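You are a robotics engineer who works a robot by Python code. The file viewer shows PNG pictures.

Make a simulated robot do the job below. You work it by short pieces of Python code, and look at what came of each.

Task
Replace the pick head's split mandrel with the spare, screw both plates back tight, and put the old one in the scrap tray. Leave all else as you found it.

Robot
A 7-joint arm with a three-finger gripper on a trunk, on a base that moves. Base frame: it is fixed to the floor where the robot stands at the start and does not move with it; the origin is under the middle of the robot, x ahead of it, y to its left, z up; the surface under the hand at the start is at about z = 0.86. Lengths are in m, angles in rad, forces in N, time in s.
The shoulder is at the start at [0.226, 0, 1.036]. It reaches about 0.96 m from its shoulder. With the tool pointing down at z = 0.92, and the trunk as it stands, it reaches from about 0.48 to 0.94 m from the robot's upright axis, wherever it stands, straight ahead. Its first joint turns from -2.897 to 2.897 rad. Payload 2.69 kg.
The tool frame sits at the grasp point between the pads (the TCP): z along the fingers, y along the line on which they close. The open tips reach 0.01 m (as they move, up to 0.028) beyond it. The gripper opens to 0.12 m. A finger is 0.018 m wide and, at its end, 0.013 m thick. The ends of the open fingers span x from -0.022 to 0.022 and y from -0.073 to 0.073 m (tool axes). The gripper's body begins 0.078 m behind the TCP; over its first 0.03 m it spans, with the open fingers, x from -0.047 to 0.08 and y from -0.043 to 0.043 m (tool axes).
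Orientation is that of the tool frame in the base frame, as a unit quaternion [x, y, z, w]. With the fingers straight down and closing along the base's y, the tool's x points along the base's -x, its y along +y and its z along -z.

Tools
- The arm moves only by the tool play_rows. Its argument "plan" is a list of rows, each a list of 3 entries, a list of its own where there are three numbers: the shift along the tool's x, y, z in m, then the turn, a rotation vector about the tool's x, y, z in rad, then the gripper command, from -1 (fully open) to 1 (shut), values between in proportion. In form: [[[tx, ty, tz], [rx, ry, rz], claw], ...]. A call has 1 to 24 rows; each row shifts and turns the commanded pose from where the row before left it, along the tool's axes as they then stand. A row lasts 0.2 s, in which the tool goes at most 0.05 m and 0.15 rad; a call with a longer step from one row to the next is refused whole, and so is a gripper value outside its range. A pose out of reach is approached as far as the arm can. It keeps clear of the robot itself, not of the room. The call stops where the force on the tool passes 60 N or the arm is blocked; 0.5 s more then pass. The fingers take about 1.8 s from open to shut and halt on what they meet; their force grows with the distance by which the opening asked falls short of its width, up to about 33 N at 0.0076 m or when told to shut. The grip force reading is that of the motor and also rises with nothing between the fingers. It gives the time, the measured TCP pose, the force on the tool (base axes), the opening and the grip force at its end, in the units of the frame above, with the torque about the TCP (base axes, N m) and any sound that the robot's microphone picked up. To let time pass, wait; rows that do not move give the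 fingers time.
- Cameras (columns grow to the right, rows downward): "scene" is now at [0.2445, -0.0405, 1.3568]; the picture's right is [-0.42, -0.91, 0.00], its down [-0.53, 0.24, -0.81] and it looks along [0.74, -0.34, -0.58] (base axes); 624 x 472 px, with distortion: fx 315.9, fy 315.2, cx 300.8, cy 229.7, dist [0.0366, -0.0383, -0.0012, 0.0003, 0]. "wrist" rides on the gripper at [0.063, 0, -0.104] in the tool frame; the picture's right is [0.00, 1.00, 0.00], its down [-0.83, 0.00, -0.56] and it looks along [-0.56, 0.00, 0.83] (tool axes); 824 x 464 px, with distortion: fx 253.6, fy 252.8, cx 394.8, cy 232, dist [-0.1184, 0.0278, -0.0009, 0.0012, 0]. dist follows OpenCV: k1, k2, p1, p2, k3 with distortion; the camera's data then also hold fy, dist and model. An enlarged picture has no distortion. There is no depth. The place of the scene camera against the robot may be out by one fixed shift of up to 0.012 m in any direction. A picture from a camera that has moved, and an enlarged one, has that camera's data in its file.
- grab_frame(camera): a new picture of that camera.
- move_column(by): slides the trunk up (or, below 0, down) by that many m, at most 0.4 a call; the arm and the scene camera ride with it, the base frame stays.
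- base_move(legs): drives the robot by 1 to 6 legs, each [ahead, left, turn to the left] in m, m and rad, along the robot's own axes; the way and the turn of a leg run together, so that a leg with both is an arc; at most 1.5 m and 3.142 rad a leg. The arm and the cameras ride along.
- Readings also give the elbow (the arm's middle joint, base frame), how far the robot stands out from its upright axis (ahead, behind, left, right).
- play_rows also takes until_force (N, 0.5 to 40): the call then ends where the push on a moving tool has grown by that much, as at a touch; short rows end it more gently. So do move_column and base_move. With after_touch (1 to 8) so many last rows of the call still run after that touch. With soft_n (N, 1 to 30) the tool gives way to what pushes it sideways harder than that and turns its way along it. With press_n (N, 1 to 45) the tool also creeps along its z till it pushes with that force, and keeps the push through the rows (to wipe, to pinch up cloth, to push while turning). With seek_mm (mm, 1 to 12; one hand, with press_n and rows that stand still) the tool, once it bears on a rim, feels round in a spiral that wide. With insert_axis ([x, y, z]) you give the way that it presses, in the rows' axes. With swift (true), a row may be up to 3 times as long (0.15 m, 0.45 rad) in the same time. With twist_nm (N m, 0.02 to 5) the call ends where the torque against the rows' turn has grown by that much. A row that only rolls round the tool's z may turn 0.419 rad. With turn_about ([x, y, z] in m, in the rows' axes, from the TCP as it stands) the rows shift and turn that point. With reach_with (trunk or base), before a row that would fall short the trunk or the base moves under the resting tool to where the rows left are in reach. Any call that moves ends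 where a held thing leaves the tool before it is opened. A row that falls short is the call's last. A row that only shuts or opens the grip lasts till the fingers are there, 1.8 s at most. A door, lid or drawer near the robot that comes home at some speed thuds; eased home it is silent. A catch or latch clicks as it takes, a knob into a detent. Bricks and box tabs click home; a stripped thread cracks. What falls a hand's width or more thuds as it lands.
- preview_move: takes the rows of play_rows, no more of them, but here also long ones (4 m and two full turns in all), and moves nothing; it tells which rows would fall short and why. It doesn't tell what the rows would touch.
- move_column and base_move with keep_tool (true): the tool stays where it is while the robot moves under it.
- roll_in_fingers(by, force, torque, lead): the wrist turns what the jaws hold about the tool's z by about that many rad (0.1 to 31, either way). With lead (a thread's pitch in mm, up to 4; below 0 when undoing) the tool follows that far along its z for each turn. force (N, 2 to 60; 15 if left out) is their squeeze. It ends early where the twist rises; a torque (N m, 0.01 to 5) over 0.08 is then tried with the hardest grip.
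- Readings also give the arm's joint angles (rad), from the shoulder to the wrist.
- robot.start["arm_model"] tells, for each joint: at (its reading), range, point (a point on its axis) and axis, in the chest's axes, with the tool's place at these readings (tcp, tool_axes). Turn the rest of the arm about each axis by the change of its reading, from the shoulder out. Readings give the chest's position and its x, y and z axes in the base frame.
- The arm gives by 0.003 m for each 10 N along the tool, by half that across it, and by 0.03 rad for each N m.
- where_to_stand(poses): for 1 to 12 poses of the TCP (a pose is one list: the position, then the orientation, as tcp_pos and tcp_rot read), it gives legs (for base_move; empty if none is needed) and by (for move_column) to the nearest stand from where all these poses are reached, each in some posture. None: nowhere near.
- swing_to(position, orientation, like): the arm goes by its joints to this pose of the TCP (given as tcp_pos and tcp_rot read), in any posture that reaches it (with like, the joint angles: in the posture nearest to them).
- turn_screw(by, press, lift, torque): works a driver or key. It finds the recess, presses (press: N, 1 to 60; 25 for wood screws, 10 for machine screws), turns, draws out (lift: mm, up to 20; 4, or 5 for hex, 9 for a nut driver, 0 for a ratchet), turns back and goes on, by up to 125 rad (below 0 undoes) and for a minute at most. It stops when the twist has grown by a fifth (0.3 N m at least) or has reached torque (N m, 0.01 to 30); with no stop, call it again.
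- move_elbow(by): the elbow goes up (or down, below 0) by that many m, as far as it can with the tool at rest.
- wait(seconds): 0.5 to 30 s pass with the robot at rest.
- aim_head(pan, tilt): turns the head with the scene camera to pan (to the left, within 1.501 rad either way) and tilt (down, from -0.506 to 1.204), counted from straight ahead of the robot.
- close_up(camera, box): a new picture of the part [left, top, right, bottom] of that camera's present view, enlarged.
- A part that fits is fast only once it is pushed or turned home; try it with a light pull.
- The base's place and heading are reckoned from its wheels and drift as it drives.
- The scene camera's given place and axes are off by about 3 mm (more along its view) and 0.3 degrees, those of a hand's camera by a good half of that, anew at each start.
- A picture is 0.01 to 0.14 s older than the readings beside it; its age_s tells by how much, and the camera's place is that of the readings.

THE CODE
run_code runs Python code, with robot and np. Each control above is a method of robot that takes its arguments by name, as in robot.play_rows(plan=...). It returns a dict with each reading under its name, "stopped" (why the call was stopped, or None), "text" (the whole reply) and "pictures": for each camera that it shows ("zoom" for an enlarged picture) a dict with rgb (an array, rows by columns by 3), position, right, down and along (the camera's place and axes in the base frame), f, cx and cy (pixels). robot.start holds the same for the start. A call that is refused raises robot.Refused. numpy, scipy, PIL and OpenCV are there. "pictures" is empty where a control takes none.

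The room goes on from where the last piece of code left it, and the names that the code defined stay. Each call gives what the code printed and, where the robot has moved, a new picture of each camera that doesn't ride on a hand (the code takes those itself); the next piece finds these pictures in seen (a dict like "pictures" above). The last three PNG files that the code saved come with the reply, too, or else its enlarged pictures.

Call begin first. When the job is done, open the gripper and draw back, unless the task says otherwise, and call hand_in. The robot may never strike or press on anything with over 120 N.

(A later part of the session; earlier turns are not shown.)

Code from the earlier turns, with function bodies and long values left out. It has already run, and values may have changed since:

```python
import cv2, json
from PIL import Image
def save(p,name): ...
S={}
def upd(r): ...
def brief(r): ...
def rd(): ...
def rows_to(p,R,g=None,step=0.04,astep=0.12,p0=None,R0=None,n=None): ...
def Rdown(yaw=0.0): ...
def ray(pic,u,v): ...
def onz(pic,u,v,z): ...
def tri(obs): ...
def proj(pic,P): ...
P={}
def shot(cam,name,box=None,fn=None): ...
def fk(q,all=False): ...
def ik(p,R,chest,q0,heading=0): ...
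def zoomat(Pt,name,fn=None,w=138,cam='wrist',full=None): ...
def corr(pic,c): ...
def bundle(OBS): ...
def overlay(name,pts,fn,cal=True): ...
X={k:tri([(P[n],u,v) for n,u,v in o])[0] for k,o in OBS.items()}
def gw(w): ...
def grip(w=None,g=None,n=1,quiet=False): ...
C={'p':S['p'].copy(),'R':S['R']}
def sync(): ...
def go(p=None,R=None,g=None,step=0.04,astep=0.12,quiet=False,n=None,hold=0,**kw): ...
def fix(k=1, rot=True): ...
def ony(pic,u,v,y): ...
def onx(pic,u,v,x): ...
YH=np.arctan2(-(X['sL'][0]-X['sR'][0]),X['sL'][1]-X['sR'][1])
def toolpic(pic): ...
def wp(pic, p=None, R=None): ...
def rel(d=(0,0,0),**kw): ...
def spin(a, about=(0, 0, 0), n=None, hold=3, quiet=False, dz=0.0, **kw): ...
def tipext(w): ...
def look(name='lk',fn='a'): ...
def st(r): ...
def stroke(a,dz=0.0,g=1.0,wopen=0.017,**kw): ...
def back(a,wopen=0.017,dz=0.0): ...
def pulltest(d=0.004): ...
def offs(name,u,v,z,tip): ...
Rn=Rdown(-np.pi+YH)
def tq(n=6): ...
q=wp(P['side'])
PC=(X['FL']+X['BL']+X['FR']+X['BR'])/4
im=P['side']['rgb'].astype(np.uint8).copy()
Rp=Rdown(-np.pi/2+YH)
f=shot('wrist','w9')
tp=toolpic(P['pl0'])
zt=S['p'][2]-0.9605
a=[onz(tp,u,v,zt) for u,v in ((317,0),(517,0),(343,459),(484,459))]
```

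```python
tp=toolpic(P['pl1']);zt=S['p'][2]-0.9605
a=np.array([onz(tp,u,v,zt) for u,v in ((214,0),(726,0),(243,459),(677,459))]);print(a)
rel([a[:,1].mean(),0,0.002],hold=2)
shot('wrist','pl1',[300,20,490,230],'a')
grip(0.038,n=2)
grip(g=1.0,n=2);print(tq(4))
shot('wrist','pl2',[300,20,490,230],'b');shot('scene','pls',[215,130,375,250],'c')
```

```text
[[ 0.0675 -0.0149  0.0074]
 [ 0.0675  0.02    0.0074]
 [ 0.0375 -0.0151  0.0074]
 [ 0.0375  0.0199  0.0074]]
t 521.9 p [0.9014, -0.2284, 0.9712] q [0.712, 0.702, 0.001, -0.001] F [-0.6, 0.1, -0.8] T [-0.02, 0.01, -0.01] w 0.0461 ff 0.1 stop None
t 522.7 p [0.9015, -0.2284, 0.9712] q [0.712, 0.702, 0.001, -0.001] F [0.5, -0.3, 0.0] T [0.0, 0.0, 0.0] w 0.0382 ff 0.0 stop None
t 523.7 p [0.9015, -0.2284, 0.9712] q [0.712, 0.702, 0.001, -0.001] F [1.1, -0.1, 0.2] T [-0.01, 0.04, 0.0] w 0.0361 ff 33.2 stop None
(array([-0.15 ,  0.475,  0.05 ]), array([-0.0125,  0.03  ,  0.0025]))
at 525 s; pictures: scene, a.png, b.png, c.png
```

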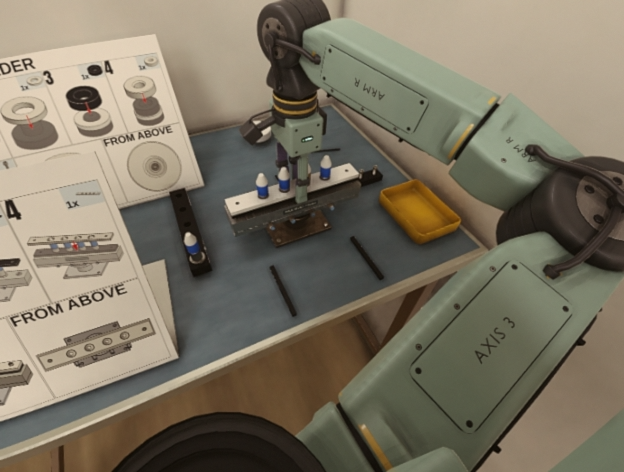

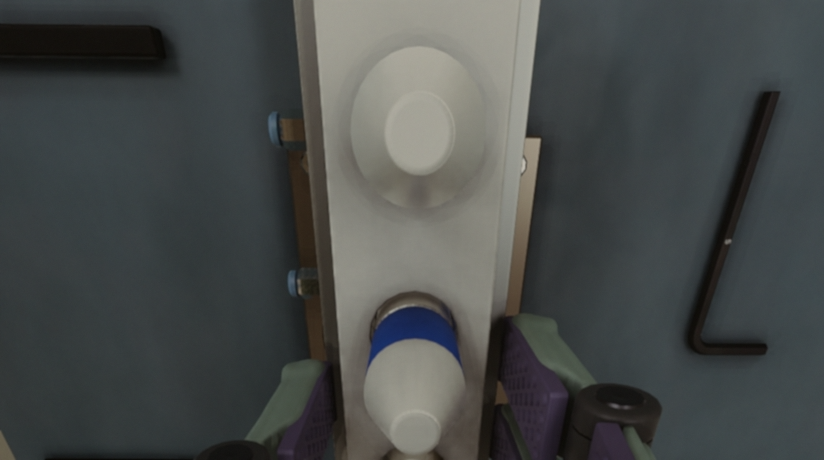

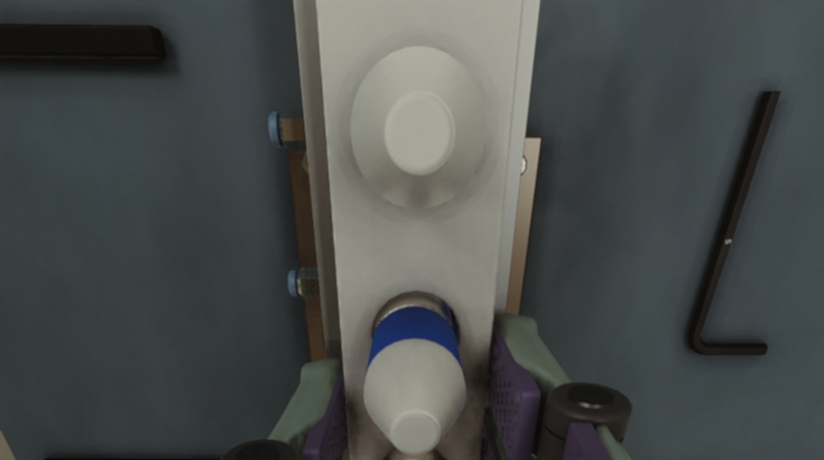

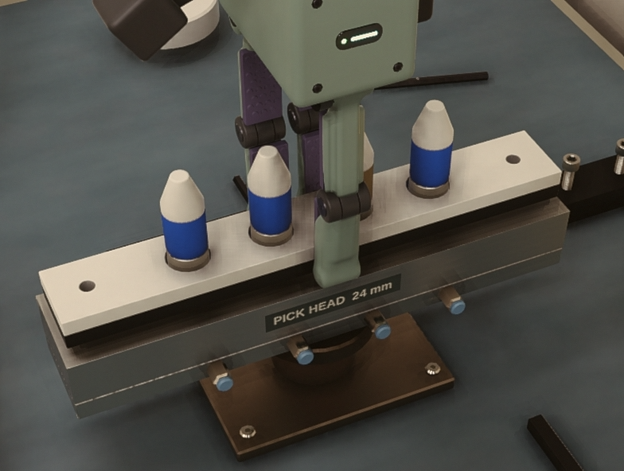

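```python
PG=S['p'].copy();RG=S['R']
r=rel([0,0,0.012],step=0.001,until_force=8);print(tq(4))
shot('wrist','pl3',[300,20,490,230],'a');shot('scene','b',[215,130,375,250])
```

```text
t 527.8 p [0.9016, -0.2281, 0.9817] q [0.712, 0.702, 0.001, -0.001] F [0.5, 0.1, -2.0] T [-0.02, 0.01, 0.02] w 0.0361 ff 32.9 stop None
(array([-0.325,  0.125, -2.225]), array([0.005 , 0.005 , 0.0075]))
at 529 s; pictures: scene, a.png, b.png
```

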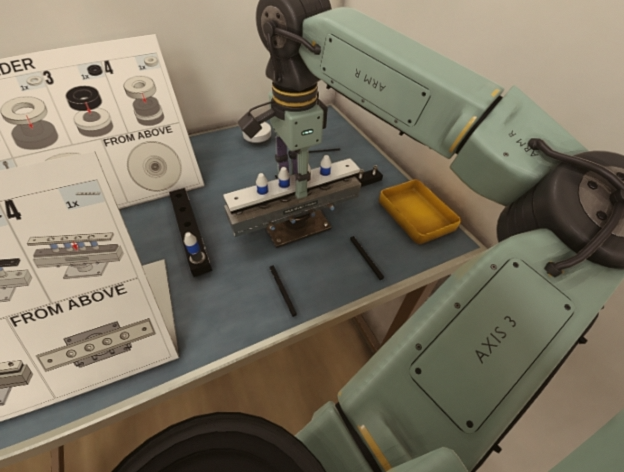

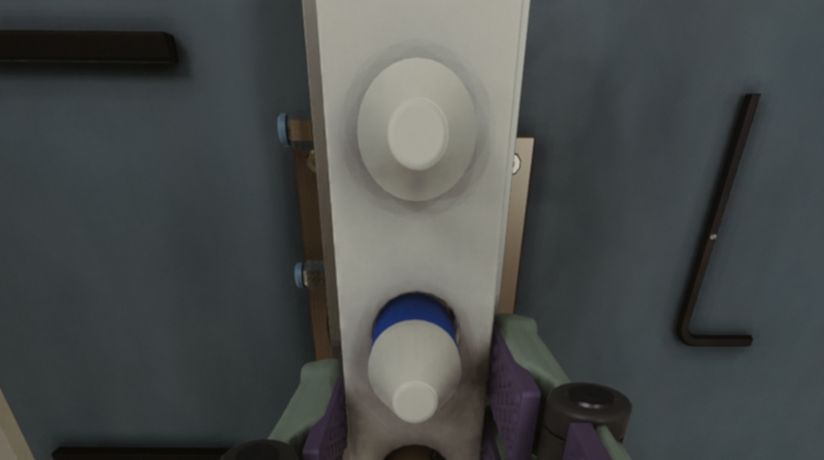

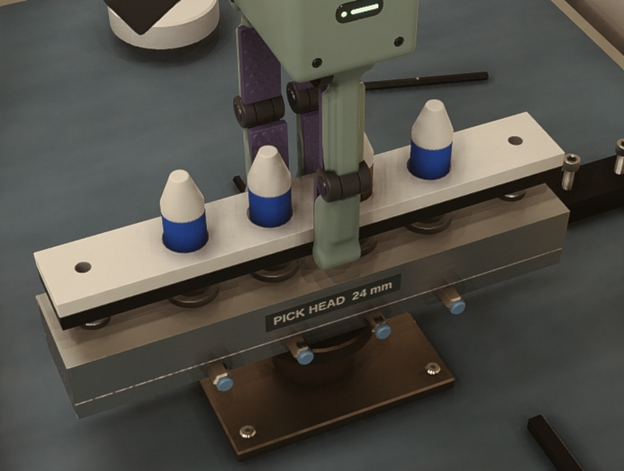

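```python
for i in range(5):
    r=rel([0,0,0.012],step=0.001,until_force=4);F,T=tq(3);print(F,T)
    shot('wrist','up%d'%i,[300,20,490,230],'a');P['up%d'%i]['tcp']=S['p'].copy()
    if r['stopped'] or np.hypot(F[0],F[1])>2.5 or F[2]<-4: break
shot('scene','b',[215,110,375,230])
```

```text
t 531.0 p [0.9084, -0.229, 0.9883] q [0.713, 0.702, 0.005, 0.006] F [14.4, -1.2, -0.2] T [0.01, -0.35, -0.07] w 0.0 ff 15.8 stop stopped in row 8: the force on the tool changed by as much as was asked; the commanded pose now lies on the row's line, as far along as the tool got
[17.1333 -0.8667 -2.5667] [-0.0233 -0.4167 -0.0467]
at 532 s; pictures: scene, a.png, b.png
```

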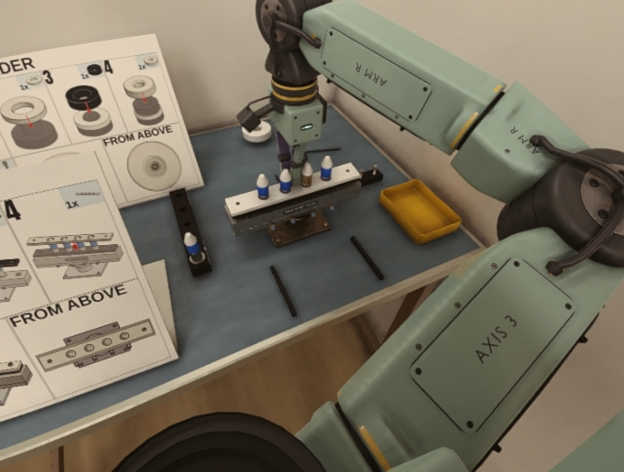

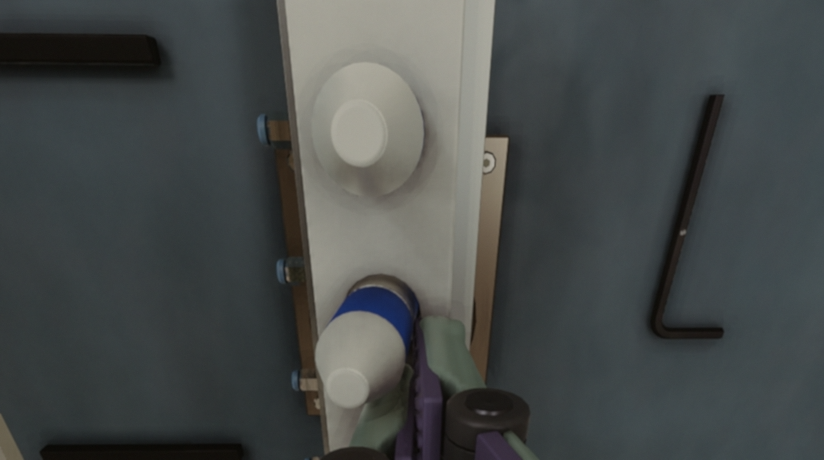

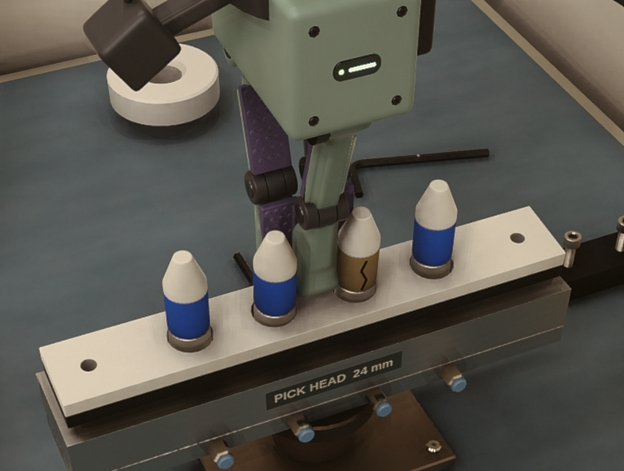

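```python
print(S['r']['text'])
S['g']=gw(0.03)
r=upd(robot.play_rows(plan=[[[0,0,-0.002],[0,0,0],S['g']],[[0,0,0],[0,0,0],S['g']],[[0,0,0],[0,0,0],S['g']],[[0,0,0],[0,0,0],S['g']]]));brief(r)
grip(0.05);sync()
shot('wrist','pl4',[300,20,490,230],'a');shot('scene','b',[215,130,375,250])
```

```text
time_s: 531.9
tcp_pos: [0.908, -0.2282, 0.9883]
tcp_rot: [0.712, 0.702, 0.008, 0.007]
contact_force: [17.0, -0.8, -2.6]
mean force: [17.8, -0.69, -1.3]
wrist_torque: [-0.01, -0.4, -0.04]
width: 0.0
finger_force: 27.2
joint angles: [1.466, 1.838, -1.29, 1.803, -1.25, 1.752, -1.145]
elbow: [0.5648, -0.3399, 1.144]
joints allow a turn about the tool's z of: [1.047, -1.92]
trunk travel left (down, up): [-0.615, -0.001]
robot x, y, heading: [0.2692, -0.0024, 0.005]
stands out: [0.681, 0.306, 0.306, 0.41]
chest position: [0.3965, -0.0004, 1.0368]
chest axes: [[1.0, 0.005, -0.0014], [-0.005, 1.0, 0.0001], [0.0014, -0.0001, 1.0]]
head pan, tilt: [-0.452, 0.848]
t 532.8 p [0.8996, -0.2277, 0.9916] q [0.713, 0.702, 0.0, 0.001] F [0.0, 0.5, -0.1] T [-0.01, -0.01, 0.01] w 0.0299 ff 0.2 stop None
t 533.6 p [0.8998, -0.2276, 0.9916] q [0.713, 0.702, 0.0, 0.001] F [0.2, 0.1, -0.3] T [-0.03, 0.01, 0.04] w 0.0499 ff 0.1 stop None
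at 534 s; pictures: scene, a.png, b.png
```

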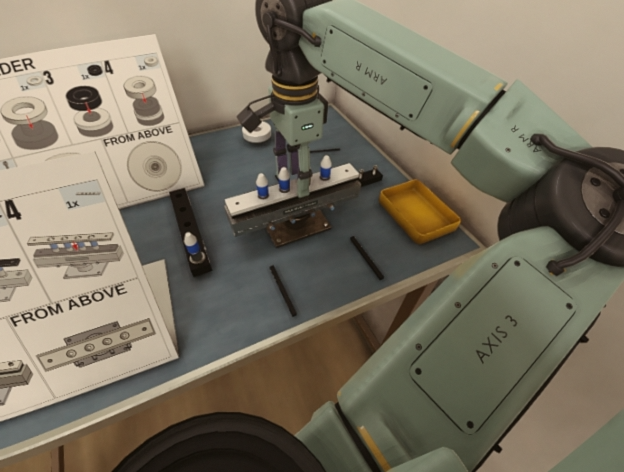

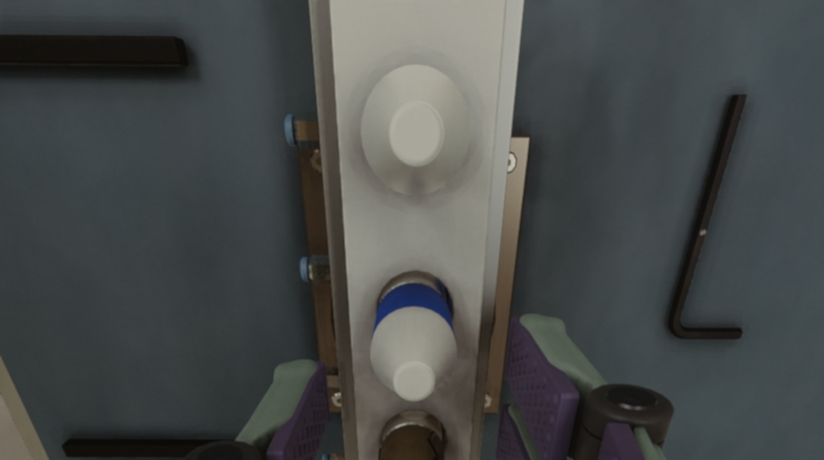

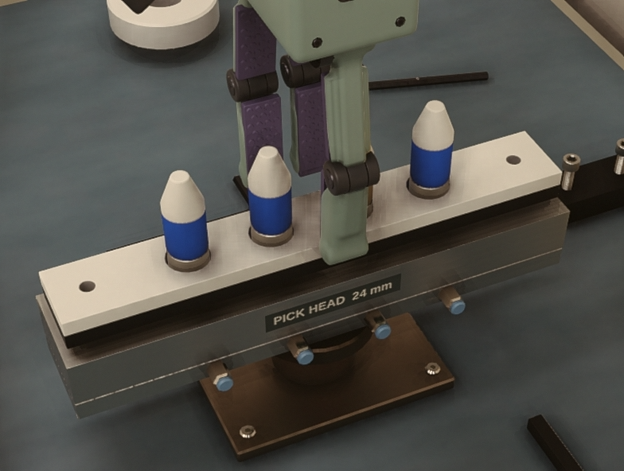

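```python
go([0.9008,-0.2283,0.9725],Rp,step=0.005,hold=2)
shot('wrist','e0',[325,140,463,218],'a')
grip(0.038,n=2);grip(g=1.0,n=2);print(tq(3))
shot('wrist','e1',[325,140,463,218],'b')
for i in range(4):
    r=rel([0,0,-0.001],hold=2,quiet=True);print(st(r))
for i in range(8):
    r=rel([0,0,0.001],hold=2,quiet=True);print(st(r))
shot('wrist','e2',[325,140,463,218],'c')
for i in range(5):
    r=upd(robot.wait(seconds=2));print(st(r),r.get('mean force'))
shot('wrist','e3',[325,140,463,218],'c')
```

```text
t 534.9 p [0.9025, -0.2298, 0.9713] q [0.713, 0.702, 0.0, 0.001] F [-0.3, -0.4, -0.9] T [0.0, 0.01, -0.01] w 0.0499 ff 0.0 stop None
t 535.9 p [0.9025, -0.2299, 0.9713] q [0.713, 0.702, 0.0, 0.001] F [0.2, 0.1, -0.3] T [-0.05, 0.0, 0.01] w 0.0379 ff 0.0 stop None
t 536.9 p [0.9022, -0.2299, 0.9713] q [0.713, 0.702, 0.0, 0.001] F [-0.7, -0.2, 0.2] T [0.0, 0.03, -0.03] w 0.036 ff 33.3 stop None
(array([-1.6   , -0.1333, -0.3   ]), array([0.    , 0.0067, 0.0067]))
z 0.9713 F [-3.7, 0.7, 2.1] Tz -0.03 w 0.0360
z 0.9713 F [-1.3, -0.3, 4.5] Tz -0.02 w 0.0360
z 0.9713 F [-1.0, 0.2, 3.3] Tz -0.02 w 0.0360
z 0.9713 F [0.4, -0.8, 5.9] Tz -0.02 w 0.0360
z 0.9713 F [0.2, -0.8, 6.5] Tz 0.01 w 0.0360
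z 0.9713 F [0.3, 0.0, 3.6] Tz 0.01 w 0.0360
z 0.9713 F [-3.0, 1.1, 2.2] Tz -0.08 w 0.0360
z 0.9713 F [-0.9, 0.6, 0.3] Tz 0.00 w 0.0360
z 0.9714 F [-3.2, 0.4, -2.6] Tz -0.05 w 0.0360
z 0.9732 F [-2.8, -0.4, -1.5] Tz 0.03 w 0.0360
z 0.9733 F [-2.3, -1.0, -0.9] Tz -0.02 w 0.0360
z 0.9742 F [-2.9, 0.4, -3.7] Tz -0.02 w 0.0360
z 0.9743 F [-3.5, 0.4, -2.7] Tz 0.02 w 0.0360 [-3.7, 0.36, -2.87]
z 0.9743 F [-3.2, 1.0, -2.8] Tz -0.03 w 0.0360 [-3.31, 0.12, -2.91]
z 0.9743 F [-3.9, 0.9, -3.2] Tz 0.00 w 0.0360 [-3.67, 0.09, -2.79]
z 0.9743 F [-2.4, 0.1, -4.1] Tz 0.01 w 0.0360 [-3.51, 0.02, -2.51]
z 0.9743 F [-3.4, 1.4, -2.5] Tz 0.01 w 0.0360 [-3.41, 0.1, -2.54]
at 556 s; pictures: scene, a.png, b.png, c.png
```

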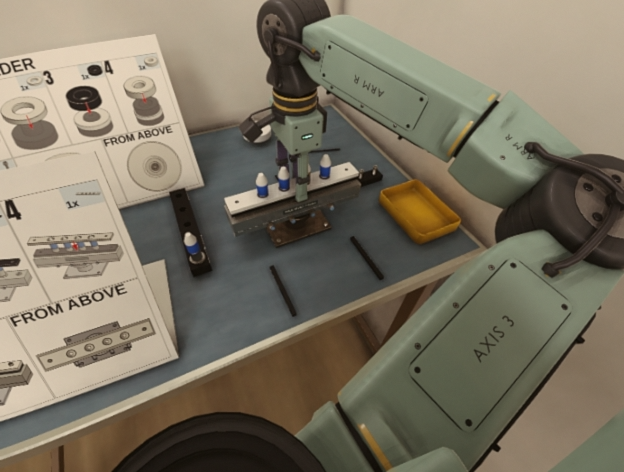

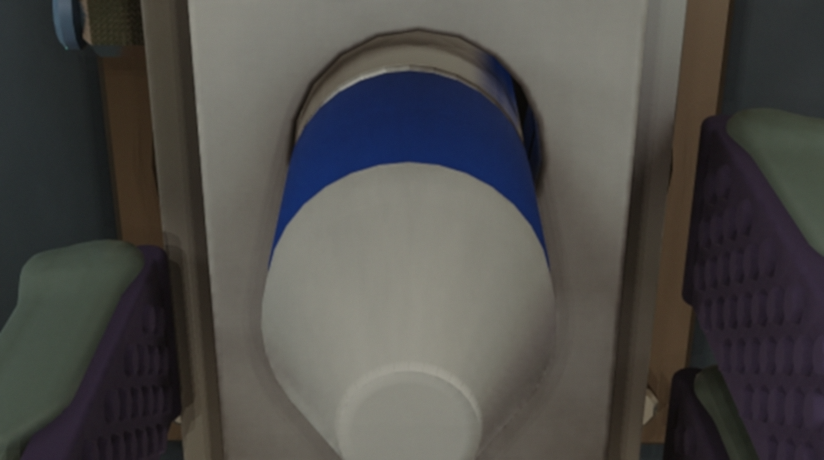

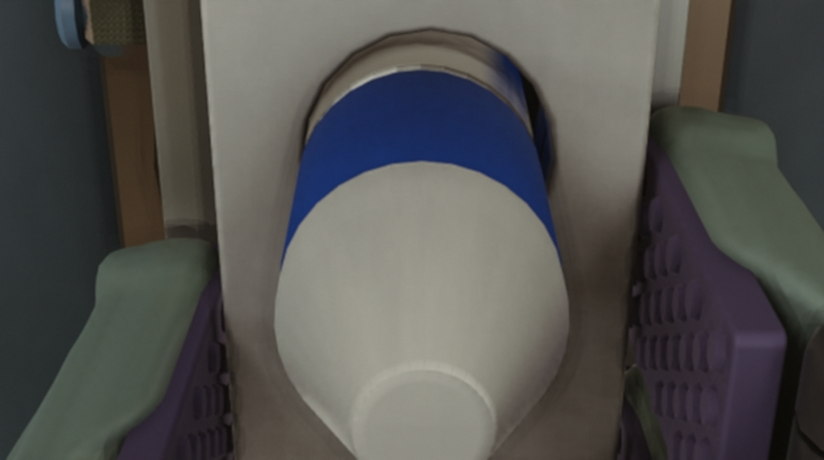

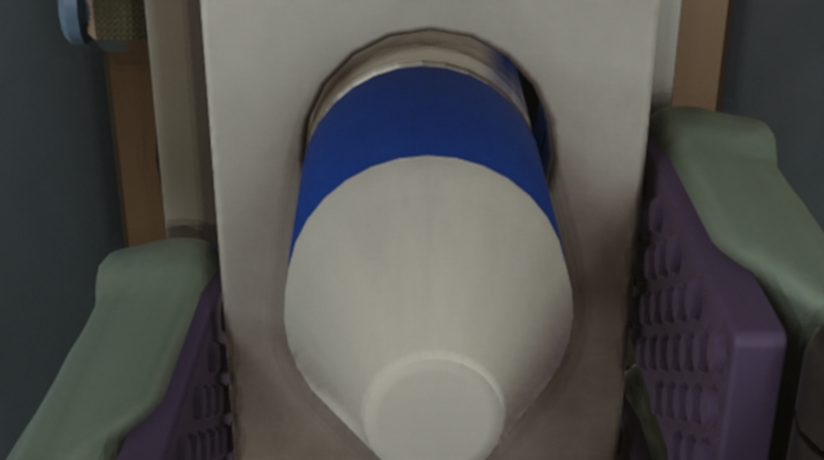

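```python
grip(0.0275,n=2)
rel([-0.0012,0.0005,0],hold=2)
def mf(n=3):
    r=upd(robot.play_rows(plan=[[[0,0,0],[0,0,0],S['g']]]*n));return np.array(r.get('mean force',r['contact_force']))
def lift_log(total,step=0.003,w0=0.034,fmax=-5.5):
    for i in range(int(round(abs(total)/step))):
        r=rel([0,0,np.sign(total)*step],step=0.001,quiet=True);F=mf(3)
        print(S['p'],F,S['r']['wrist_torque'],S['r']['width'],S['r']['finger_force'],r['stopped'] or '')
        if r['stopped'] or S['r']['width']<w0 or F[2]<fmax or F[2]>1.5: return False
        lat=np.array([F[0],F[1],0])
        if np.linalg.norm(lat)>1.2: rel(np.clip(lat*0.0002,-0.0007,0.0007),quiet=True)
    return True
ok=lift_log(0.021)
shot('wrist','pl5',[300,20,490,230],'a');shot('scene','b',[215,130,375,250])
```

```text
t 557.7 p [0.9012, -0.2298, 0.9723] q [0.713, 0.701, -0.002, 0.0] F [0.1, -0.9, -1.6] T [0.02, 0.06, -0.04] w 0.036 ff 33.2 stop None
t 558.4 p [0.9012, -0.2298, 0.9751] q [0.713, 0.701, 0.0, 0.0] F [0.0, -0.5, -3.0] T [-0.03, -0.03, 0.02] w 0.036 ff 33.5 stop None
[ 0.9008 -0.2296  0.9778] [-0.29 -0.16 -2.32] [-0.02, -0.02, -0.02] 0.036 33.4 
[ 0.9013 -0.2291  0.9815] [ 0.12  0.21 -2.17] [-0.03, 0.0, -0.01] 0.036 33.3 
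[ 0.9009 -0.2297  0.9846] [ 0.   -0.28 -2.28] [0.01, 0.02, 0.0] 0.036 32.5 
[ 0.8999 -0.2282  0.9879] [ 0.02  0.01 -2.24] [0.02, 0.02, -0.02] 0.036 33.1 
[ 0.9009 -0.2289  0.9917] [ 0.08  0.05 -2.02] [0.03, -0.02, 0.0] 0.036 33.3 
[ 0.9008 -0.2297  0.9931] [ 0.09  0.09 -2.46] [-0.01, 0.04, 0.07] 0.036 32.9 
[ 0.9016 -0.2292  0.9972] [-0.29  0.01 -2.28] [0.0, 0.0, 0.0] 0.036 32.9
at 571 s; pictures: scene, a.png, b.png
```

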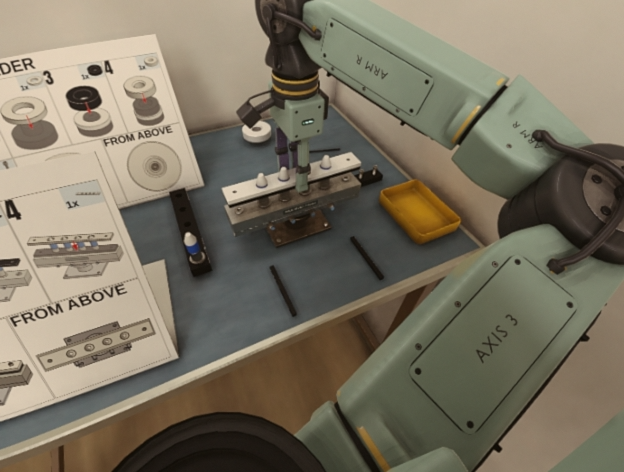

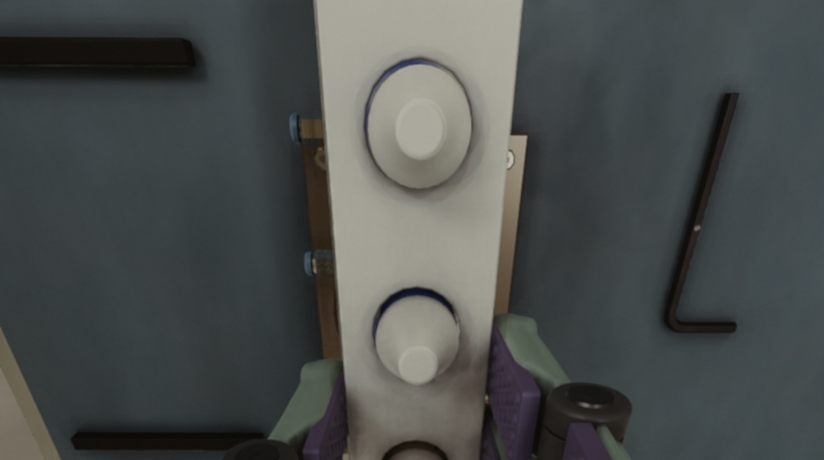

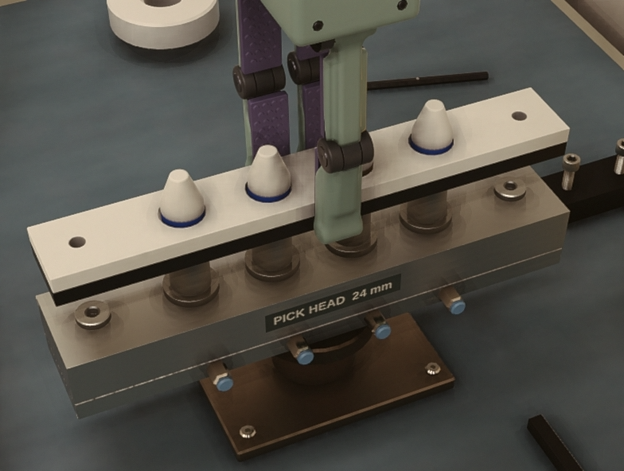

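```python
ok=lift_log(0.018)
if ok:
    ok=lift_log(0.018,step=0.006)
    shot('wrist','plhover',[300,20,490,230],'a');PH=S['p'].copy()
    if ok: ok=lift_log(0.018,step=0.009)
shot('scene','b',[215,110,375,230])
```

```text
[ 0.9012 -0.2291  1.0007] [ 0.04  0.14 -2.6 ] [-0.04, 0.0, -0.02] 0.036 33.0 
[ 0.9017 -0.229   1.0036] [ 0.04  0.21 -2.22] [-0.04, -0.01, 0.01] 0.036 33.4 
[ 0.9023 -0.2301  1.0062] [-0.05 -0.1  -2.55] [0.0, 0.0, 0.02] 0.036 32.3 
[ 0.9003 -0.2288  1.0089] [ 0.13 -0.23 -2.36] [-0.05, 0.0, 0.01] 0.036 32.8 
[ 0.9011 -0.2282  1.013 ] [ 0.01  0.04 -2.  ] [-0.01, 0.01, 0.02] 0.036 33.1 
[ 0.8996 -0.2294  1.016 ] [-0.33 -0.2  -2.19] [0.0, 0.0, 0.01] 0.036 32.9 
[ 0.9022 -0.2303  1.0221] [ 0.29 -0.41 -2.25] [-0.04, -0.02, 0.02] 0.036 32.6 
[ 0.9013 -0.2294  1.0283] [-0.47 -0.49 -2.35] [0.03, 0.0, 0.02] 0.036 33.1 
[ 0.9019 -0.2294  1.0351] [-0.17 -0.38 -2.2 ] [-0.01, 0.0, 0.0] 0.036 33.6 
[ 0.9005 -0.2285  1.0427] [-0.3  -0.03 -2.18] [-0.01, -0.01, 0.02] 0.036 32.9 
[ 0.9017 -0.2288  1.0528] [ 0.03 -0.16 -2.34] [-0.03, -0.01, 0.0] 0.036 32.6
at 593 s; pictures: scene, a.png, b.png
```

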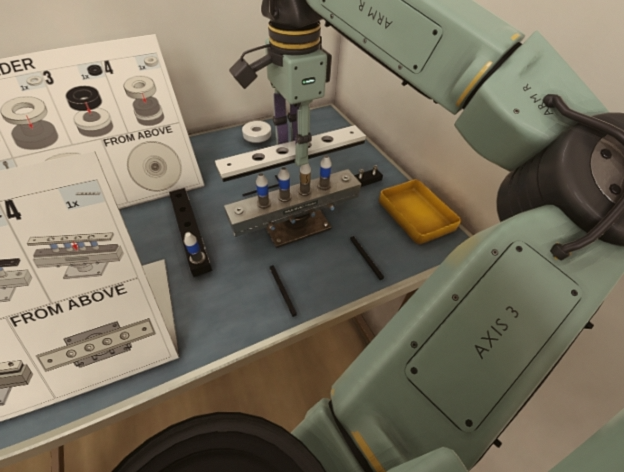

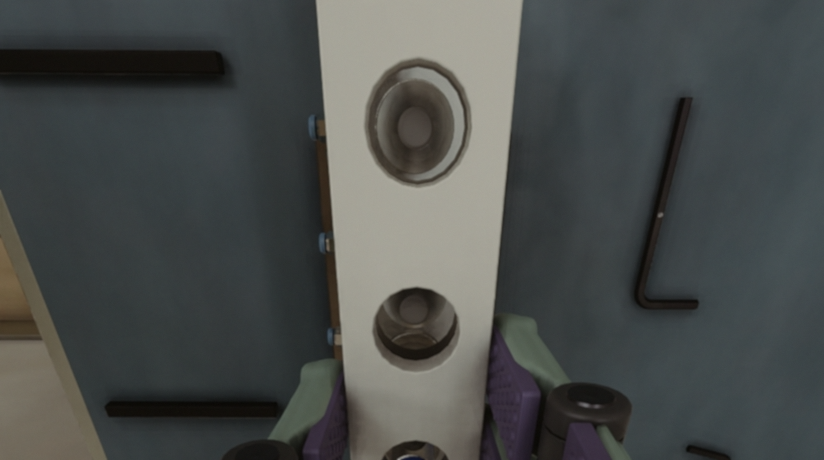

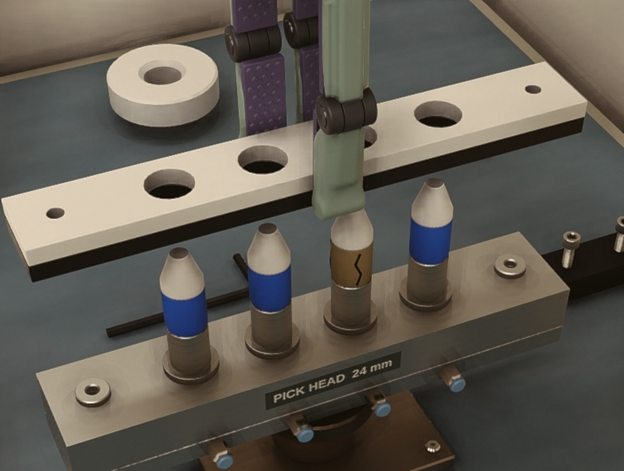

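```python
print(robot.preview_move(plan=rows_to([0.78,-0.2265,1.05],Rp,p0=C['p'],R0=C['R'])+rows_to([0.78,-0.2265,0.89],Rp,p0=np.array([0.78,-0.2265,1.05]),R0=Rp))['text'])
r=go([0.78,-0.2265,1.05],Rp,step=0.012)
if not r['stopped']: r=go([0.78,-0.2265,0.915],Rp,step=0.012)
print(S['r']['elbow'],S['r']['stands out'],mf())
shot('wrist','a');shot('scene','b',[200,180,440,360])
```

```text
every row is in reach
t 595.4 p [0.7817, -0.2276, 1.0518] q [0.713, 0.701, 0.0, 0.0] F [-0.1, 0.5, -1.8] T [-0.02, -0.02, 0.01] w 0.036 ff 33.3 stop None
t 598.2 p [0.7807, -0.2273, 0.9163] q [0.713, 0.701, -0.001, -0.002] F [-0.3, 0.5, -2.6] T [0.04, 0.01, 0.0] w 0.036 ff 33.2 stop None
[0.4464, -0.3488, 1.1098] [0.561, 0.306, 0.306, 0.421] [-0.17 -0.03 -2.22]
at 599 s; pictures: scene, a.png, b.png
```

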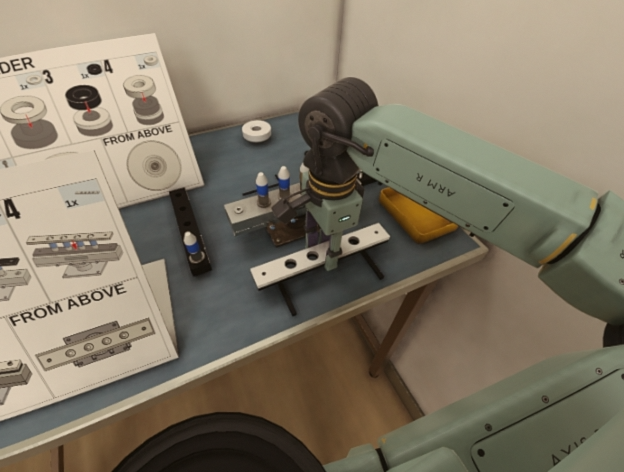

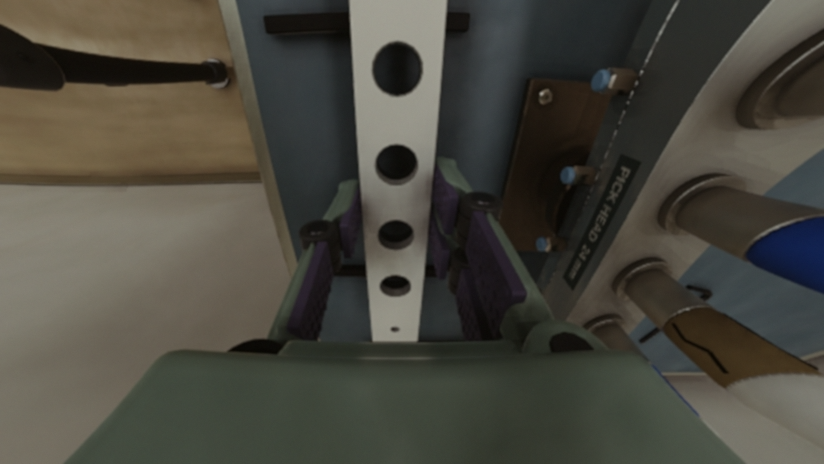

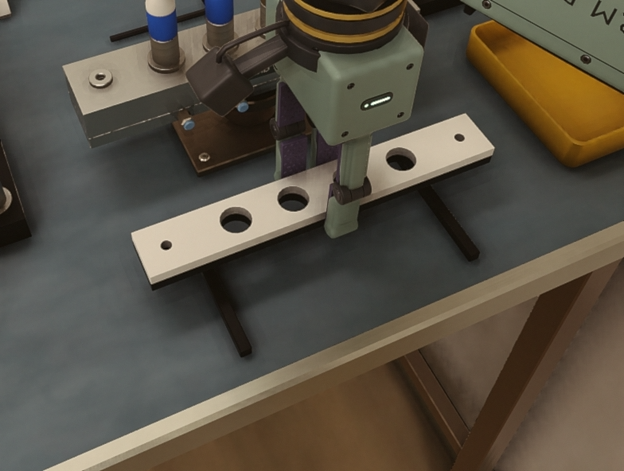

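```python
rel([0,0,-0.012],step=0.004)
r=rel([0,0,-0.016],step=0.0008,until_force=3.5);F=mf();print(F)
if r['stopped']:
    PB=S['p'].copy()
    shot('wrist','barsheld',[300,20,490,230],'a')
    grip(0.05,n=2)
    shot('wrist','barsrel',[300,20,490,230],'b')
    rel([0,0,0.05],step=0.01)
    rel([0,0,0.12])
shot('scene','c',[200,180,440,360])
```

```text
t 600.1 p [0.7809, -0.2276, 0.9051] q [0.713, 0.701, 0.0, -0.002] F [-0.5, -0.7, -1.8] T [-0.01, 0.01, -0.01] w 0.036 ff 33.1 stop None
t 603.5 p [0.7815, -0.2279, 0.8968] q [0.713, 0.701, -0.001, -0.002] F [-0.6, 0.3, -1.9] T [-0.04, 0.0, -0.01] w 0.036 ff 32.7 stop stopped in row 14: the force on the tool changed by as much as was asked; the commanded pose now lies on the row's line, as far along as the tool got
[-0.27  0.18 -2.27]
t 605.5 p [0.78, -0.2271, 0.8966] q [0.713, 0.701, 0.0, -0.002] F [0.3, 0.0, 0.3] T [-0.03, 0.01, -0.02] w 0.0495 ff 0.1 stop None
t 607.1 p [0.7804, -0.2266, 0.9481] q [0.713, 0.701, -0.001, -0.002] F [0.1, -0.9, 0.3] T [0.01, 0.0, -0.02] w 0.0495 ff 0.1 stop None
t 608.5 p [0.7814, -0.2266, 1.0678] q [0.714, 0.701, 0.0, -0.002] F [-0.5, -0.3, -0.4] T [0.02, 0.01, -0.01] w 0.0495 ff 0.2 stop None
at 608 s; pictures: scene, a.png, b.png, c.png
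```

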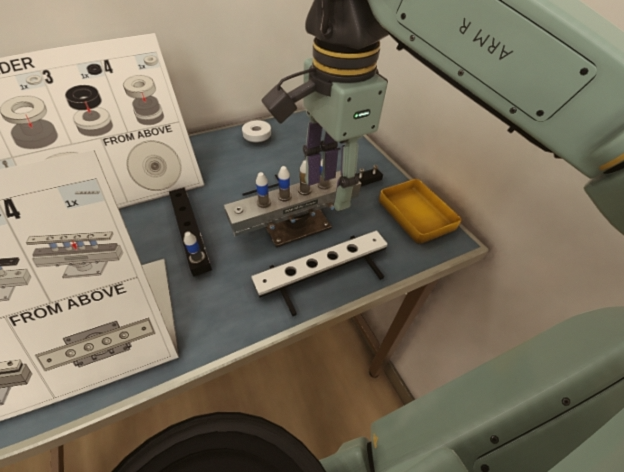

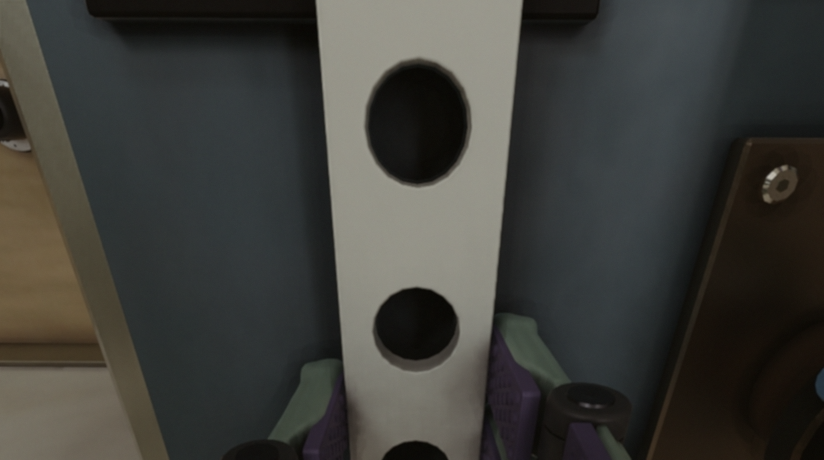

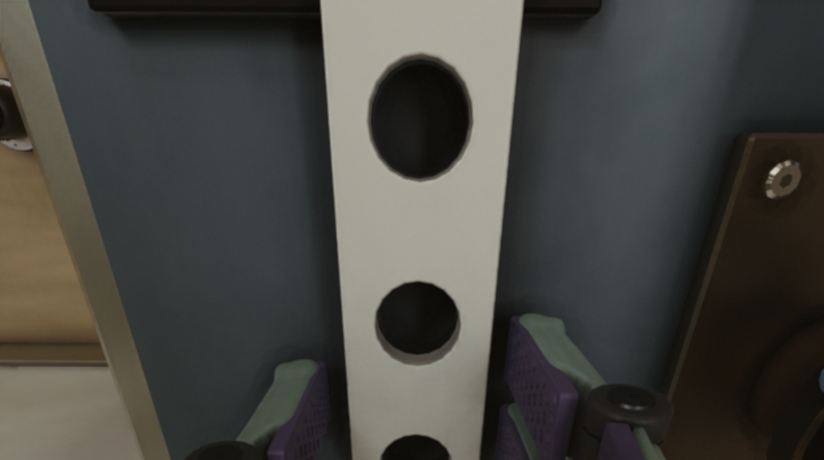

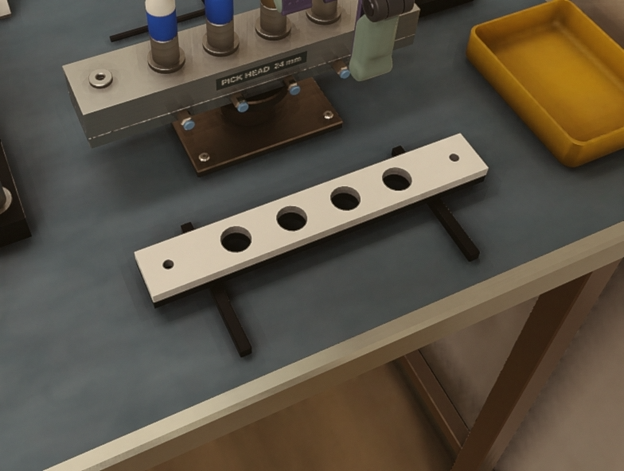

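```python
go([0.87,-0.15,1.10],Rn)
go([0.90,-0.10,1.14],Rn,hold=2)
f=shot('wrist','r1');P['r1']=wp(f)
P['r1z']=wp(zoomat([0.92,-0.029,0.89],'r1z','a',full=f,w=160))
go([0.98,-0.06,1.14],Rn,hold=2)
f=shot('wrist','r2');P['r2']=wp(f)
P['r2z']=wp(zoomat([0.92,-0.029,0.89],'r2z','a',full=f,w=160))
```

```text
t 611.8 p [0.8704, -0.1513, 1.1014] q [1.0, -0.012, 0.0, -0.002] F [-0.3, 0.3, 0.4] T [0.02, 0.03, -0.02] w 0.0495 ff 0.1 stop None
t 612.7 p [0.8968, -0.1019, 1.1424] q [1.0, -0.012, -0.001, -0.001] F [0.2, -0.5, -0.2] T [0.01, 0.04, -0.02] w 0.0495 ff 0.0 stop None
t 613.8 p [0.9772, -0.0624, 1.1409] q [1.0, -0.011, -0.001, -0.002] F [-0.6, -0.3, -0.2] T [0.0, -0.06, 0.03] w 0.0495 ff 0.0 stop None
at 614 s; pictures: scene, r1.png, r2.png, a.png
```

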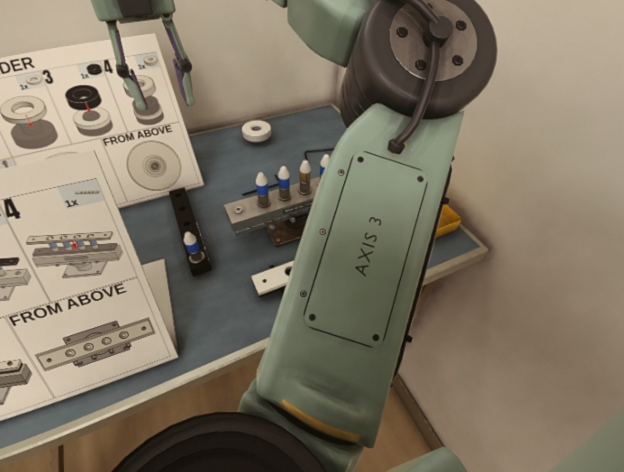

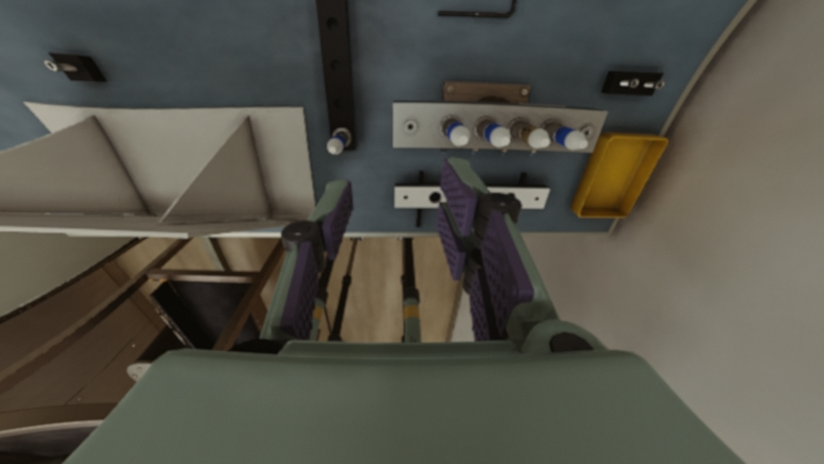

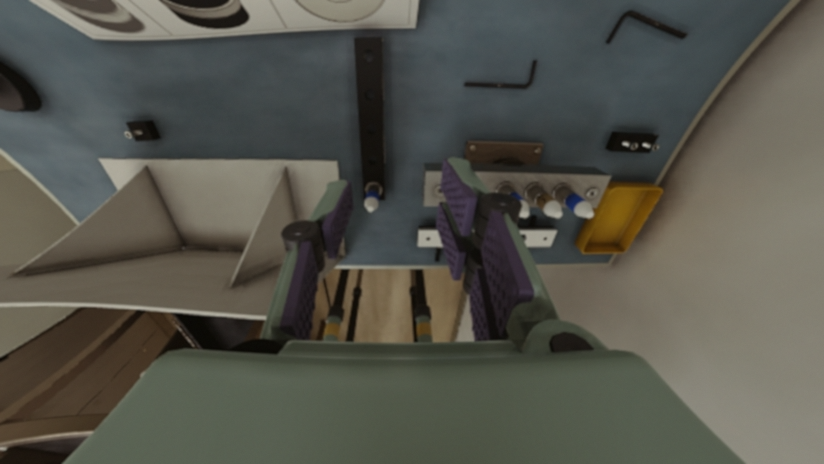

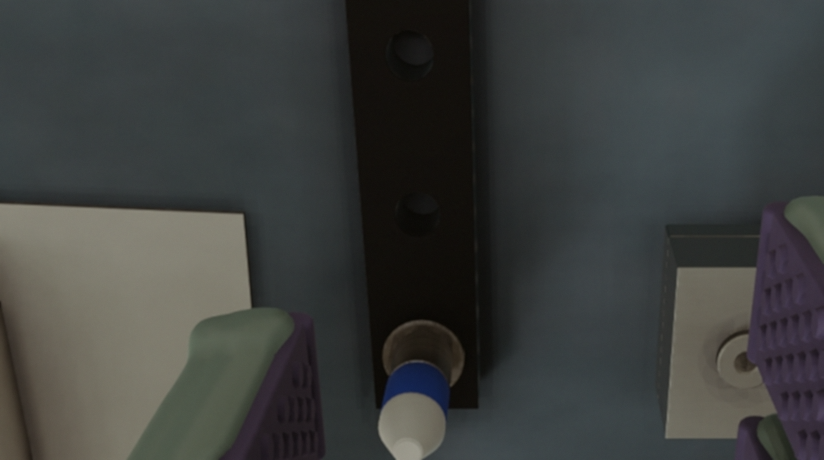

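```python
BC=np.array([0.88,0.025,1.125])
print('holes',[onz(P['r2z'],u,v,0.884) for u,v in ((410,55),(418,213),(424,358))])
go([0.93,-0.10,1.15],Rn,hold=2);print(S['r']['stands out'])
f=shot('wrist','r3');P['c1']=wp(zoomat(BC,'c1','a',full=f,w=200))
go([0.86,-0.09,1.12],Rn,hold=2)
f=shot('wrist','r4');P['c2']=wp(zoomat(BC,'c2','b',full=f,w=200))
shot('scene','c',[60,0,260,200])
```

```text
holes [array([ 0.9684, -0.0284,  0.884 ]), array([ 0.924 , -0.0275,  0.884 ]), array([ 0.8773, -0.0261,  0.884 ])]
t 614.7 p [0.9293, -0.1012, 1.1522] q [1.0, -0.011, 0.001, -0.002] F [0.4, -0.4, 0.8] T [0.0, -0.01, 0.02] w 0.0495 ff 0.0 stop None
[0.746, 0.306, 0.306, 0.34]
t 615.6 p [0.8599, -0.0914, 1.1209] q [1.0, -0.013, 0.002, -0.002] F [-0.6, 1.3, -0.2] T [0.0, -0.02, 0.04] w 0.0495 ff 0.0 stop None
at 616 s; pictures: scene, r4.png, b.png, c.png
```

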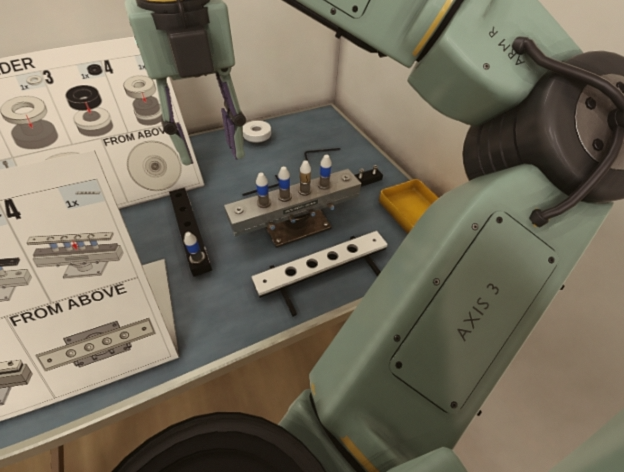

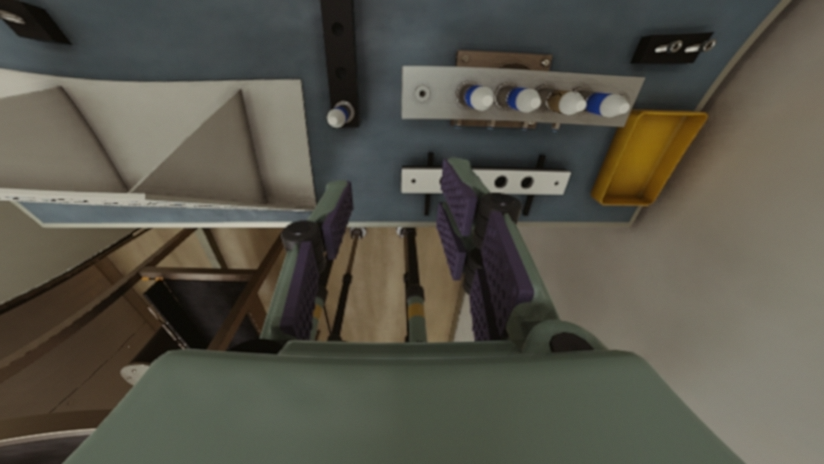

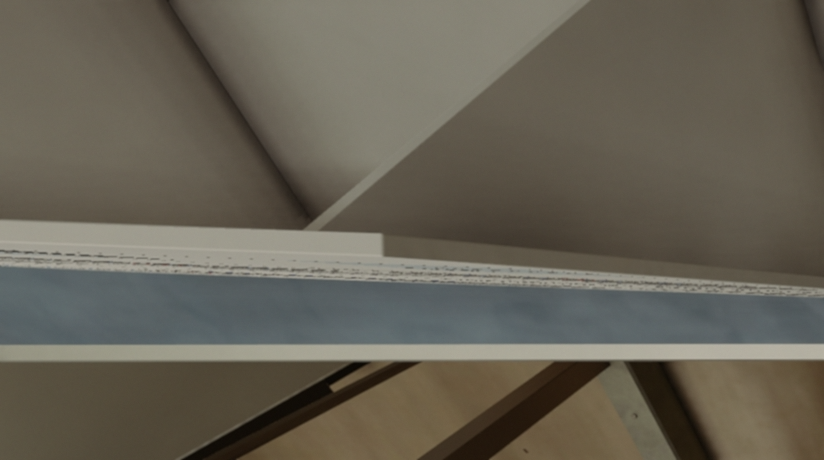

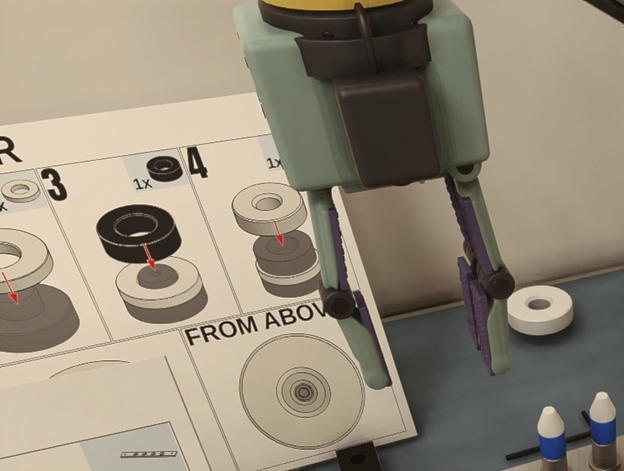

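View /workdir/runs/start0/a.png

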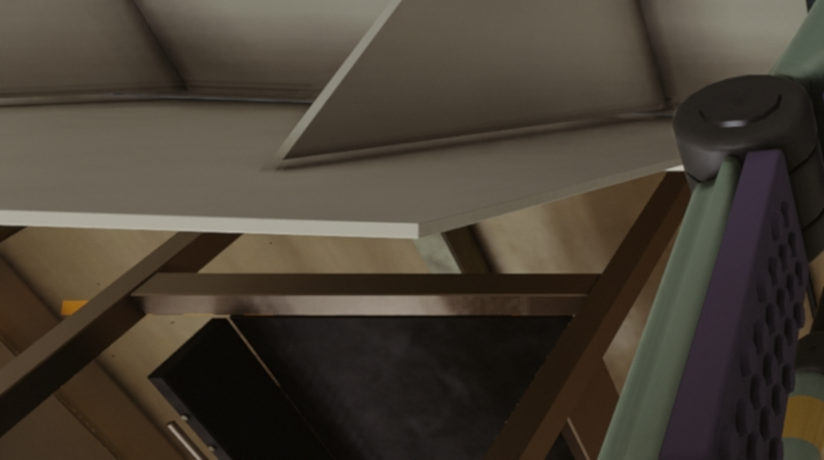

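```python
print(tri([(P['c1'],418,224),(P['c2'],383,234)]),tri([(P['c1'],418,239),(P['c2'],383,257)]))
grip(0.04,quiet=True)
M3=np.array([0.9004,-0.2477,1.006])
go([M3[0],M3[1],1.07],Rp)
go([M3[0],M3[1],1.02],Rp,hold=2)
shot('wrist','m3a',[325,130,463,240],'a');shot('scene','b',[250,130,370,220])
```

```text
(array([0.8796, 0.0327, 1.1223]), [0.00023338470445034176, 0.00023338470445030213]) (array([0.8771, 0.0328, 1.124 ]), [0.00022934441004243515, 0.00022934441004275572])
t 619.3 p [0.8982, -0.247, 1.0704] q [0.714, 0.7, 0.003, 0.001] F [-0.4, 0.3, -0.7] T [0.06, -0.02, -0.01] w 0.0395 ff 0.1 stop None
t 620.2 p [0.8993, -0.2473, 1.0198] q [0.715, 0.699, 0.003, 0.002] F [0.4, -0.3, -0.1] T [0.02, 0.0, -0.01] w 0.0395 ff 0.1 stop None
at 620 s; pictures: scene, a.png, b.png
```

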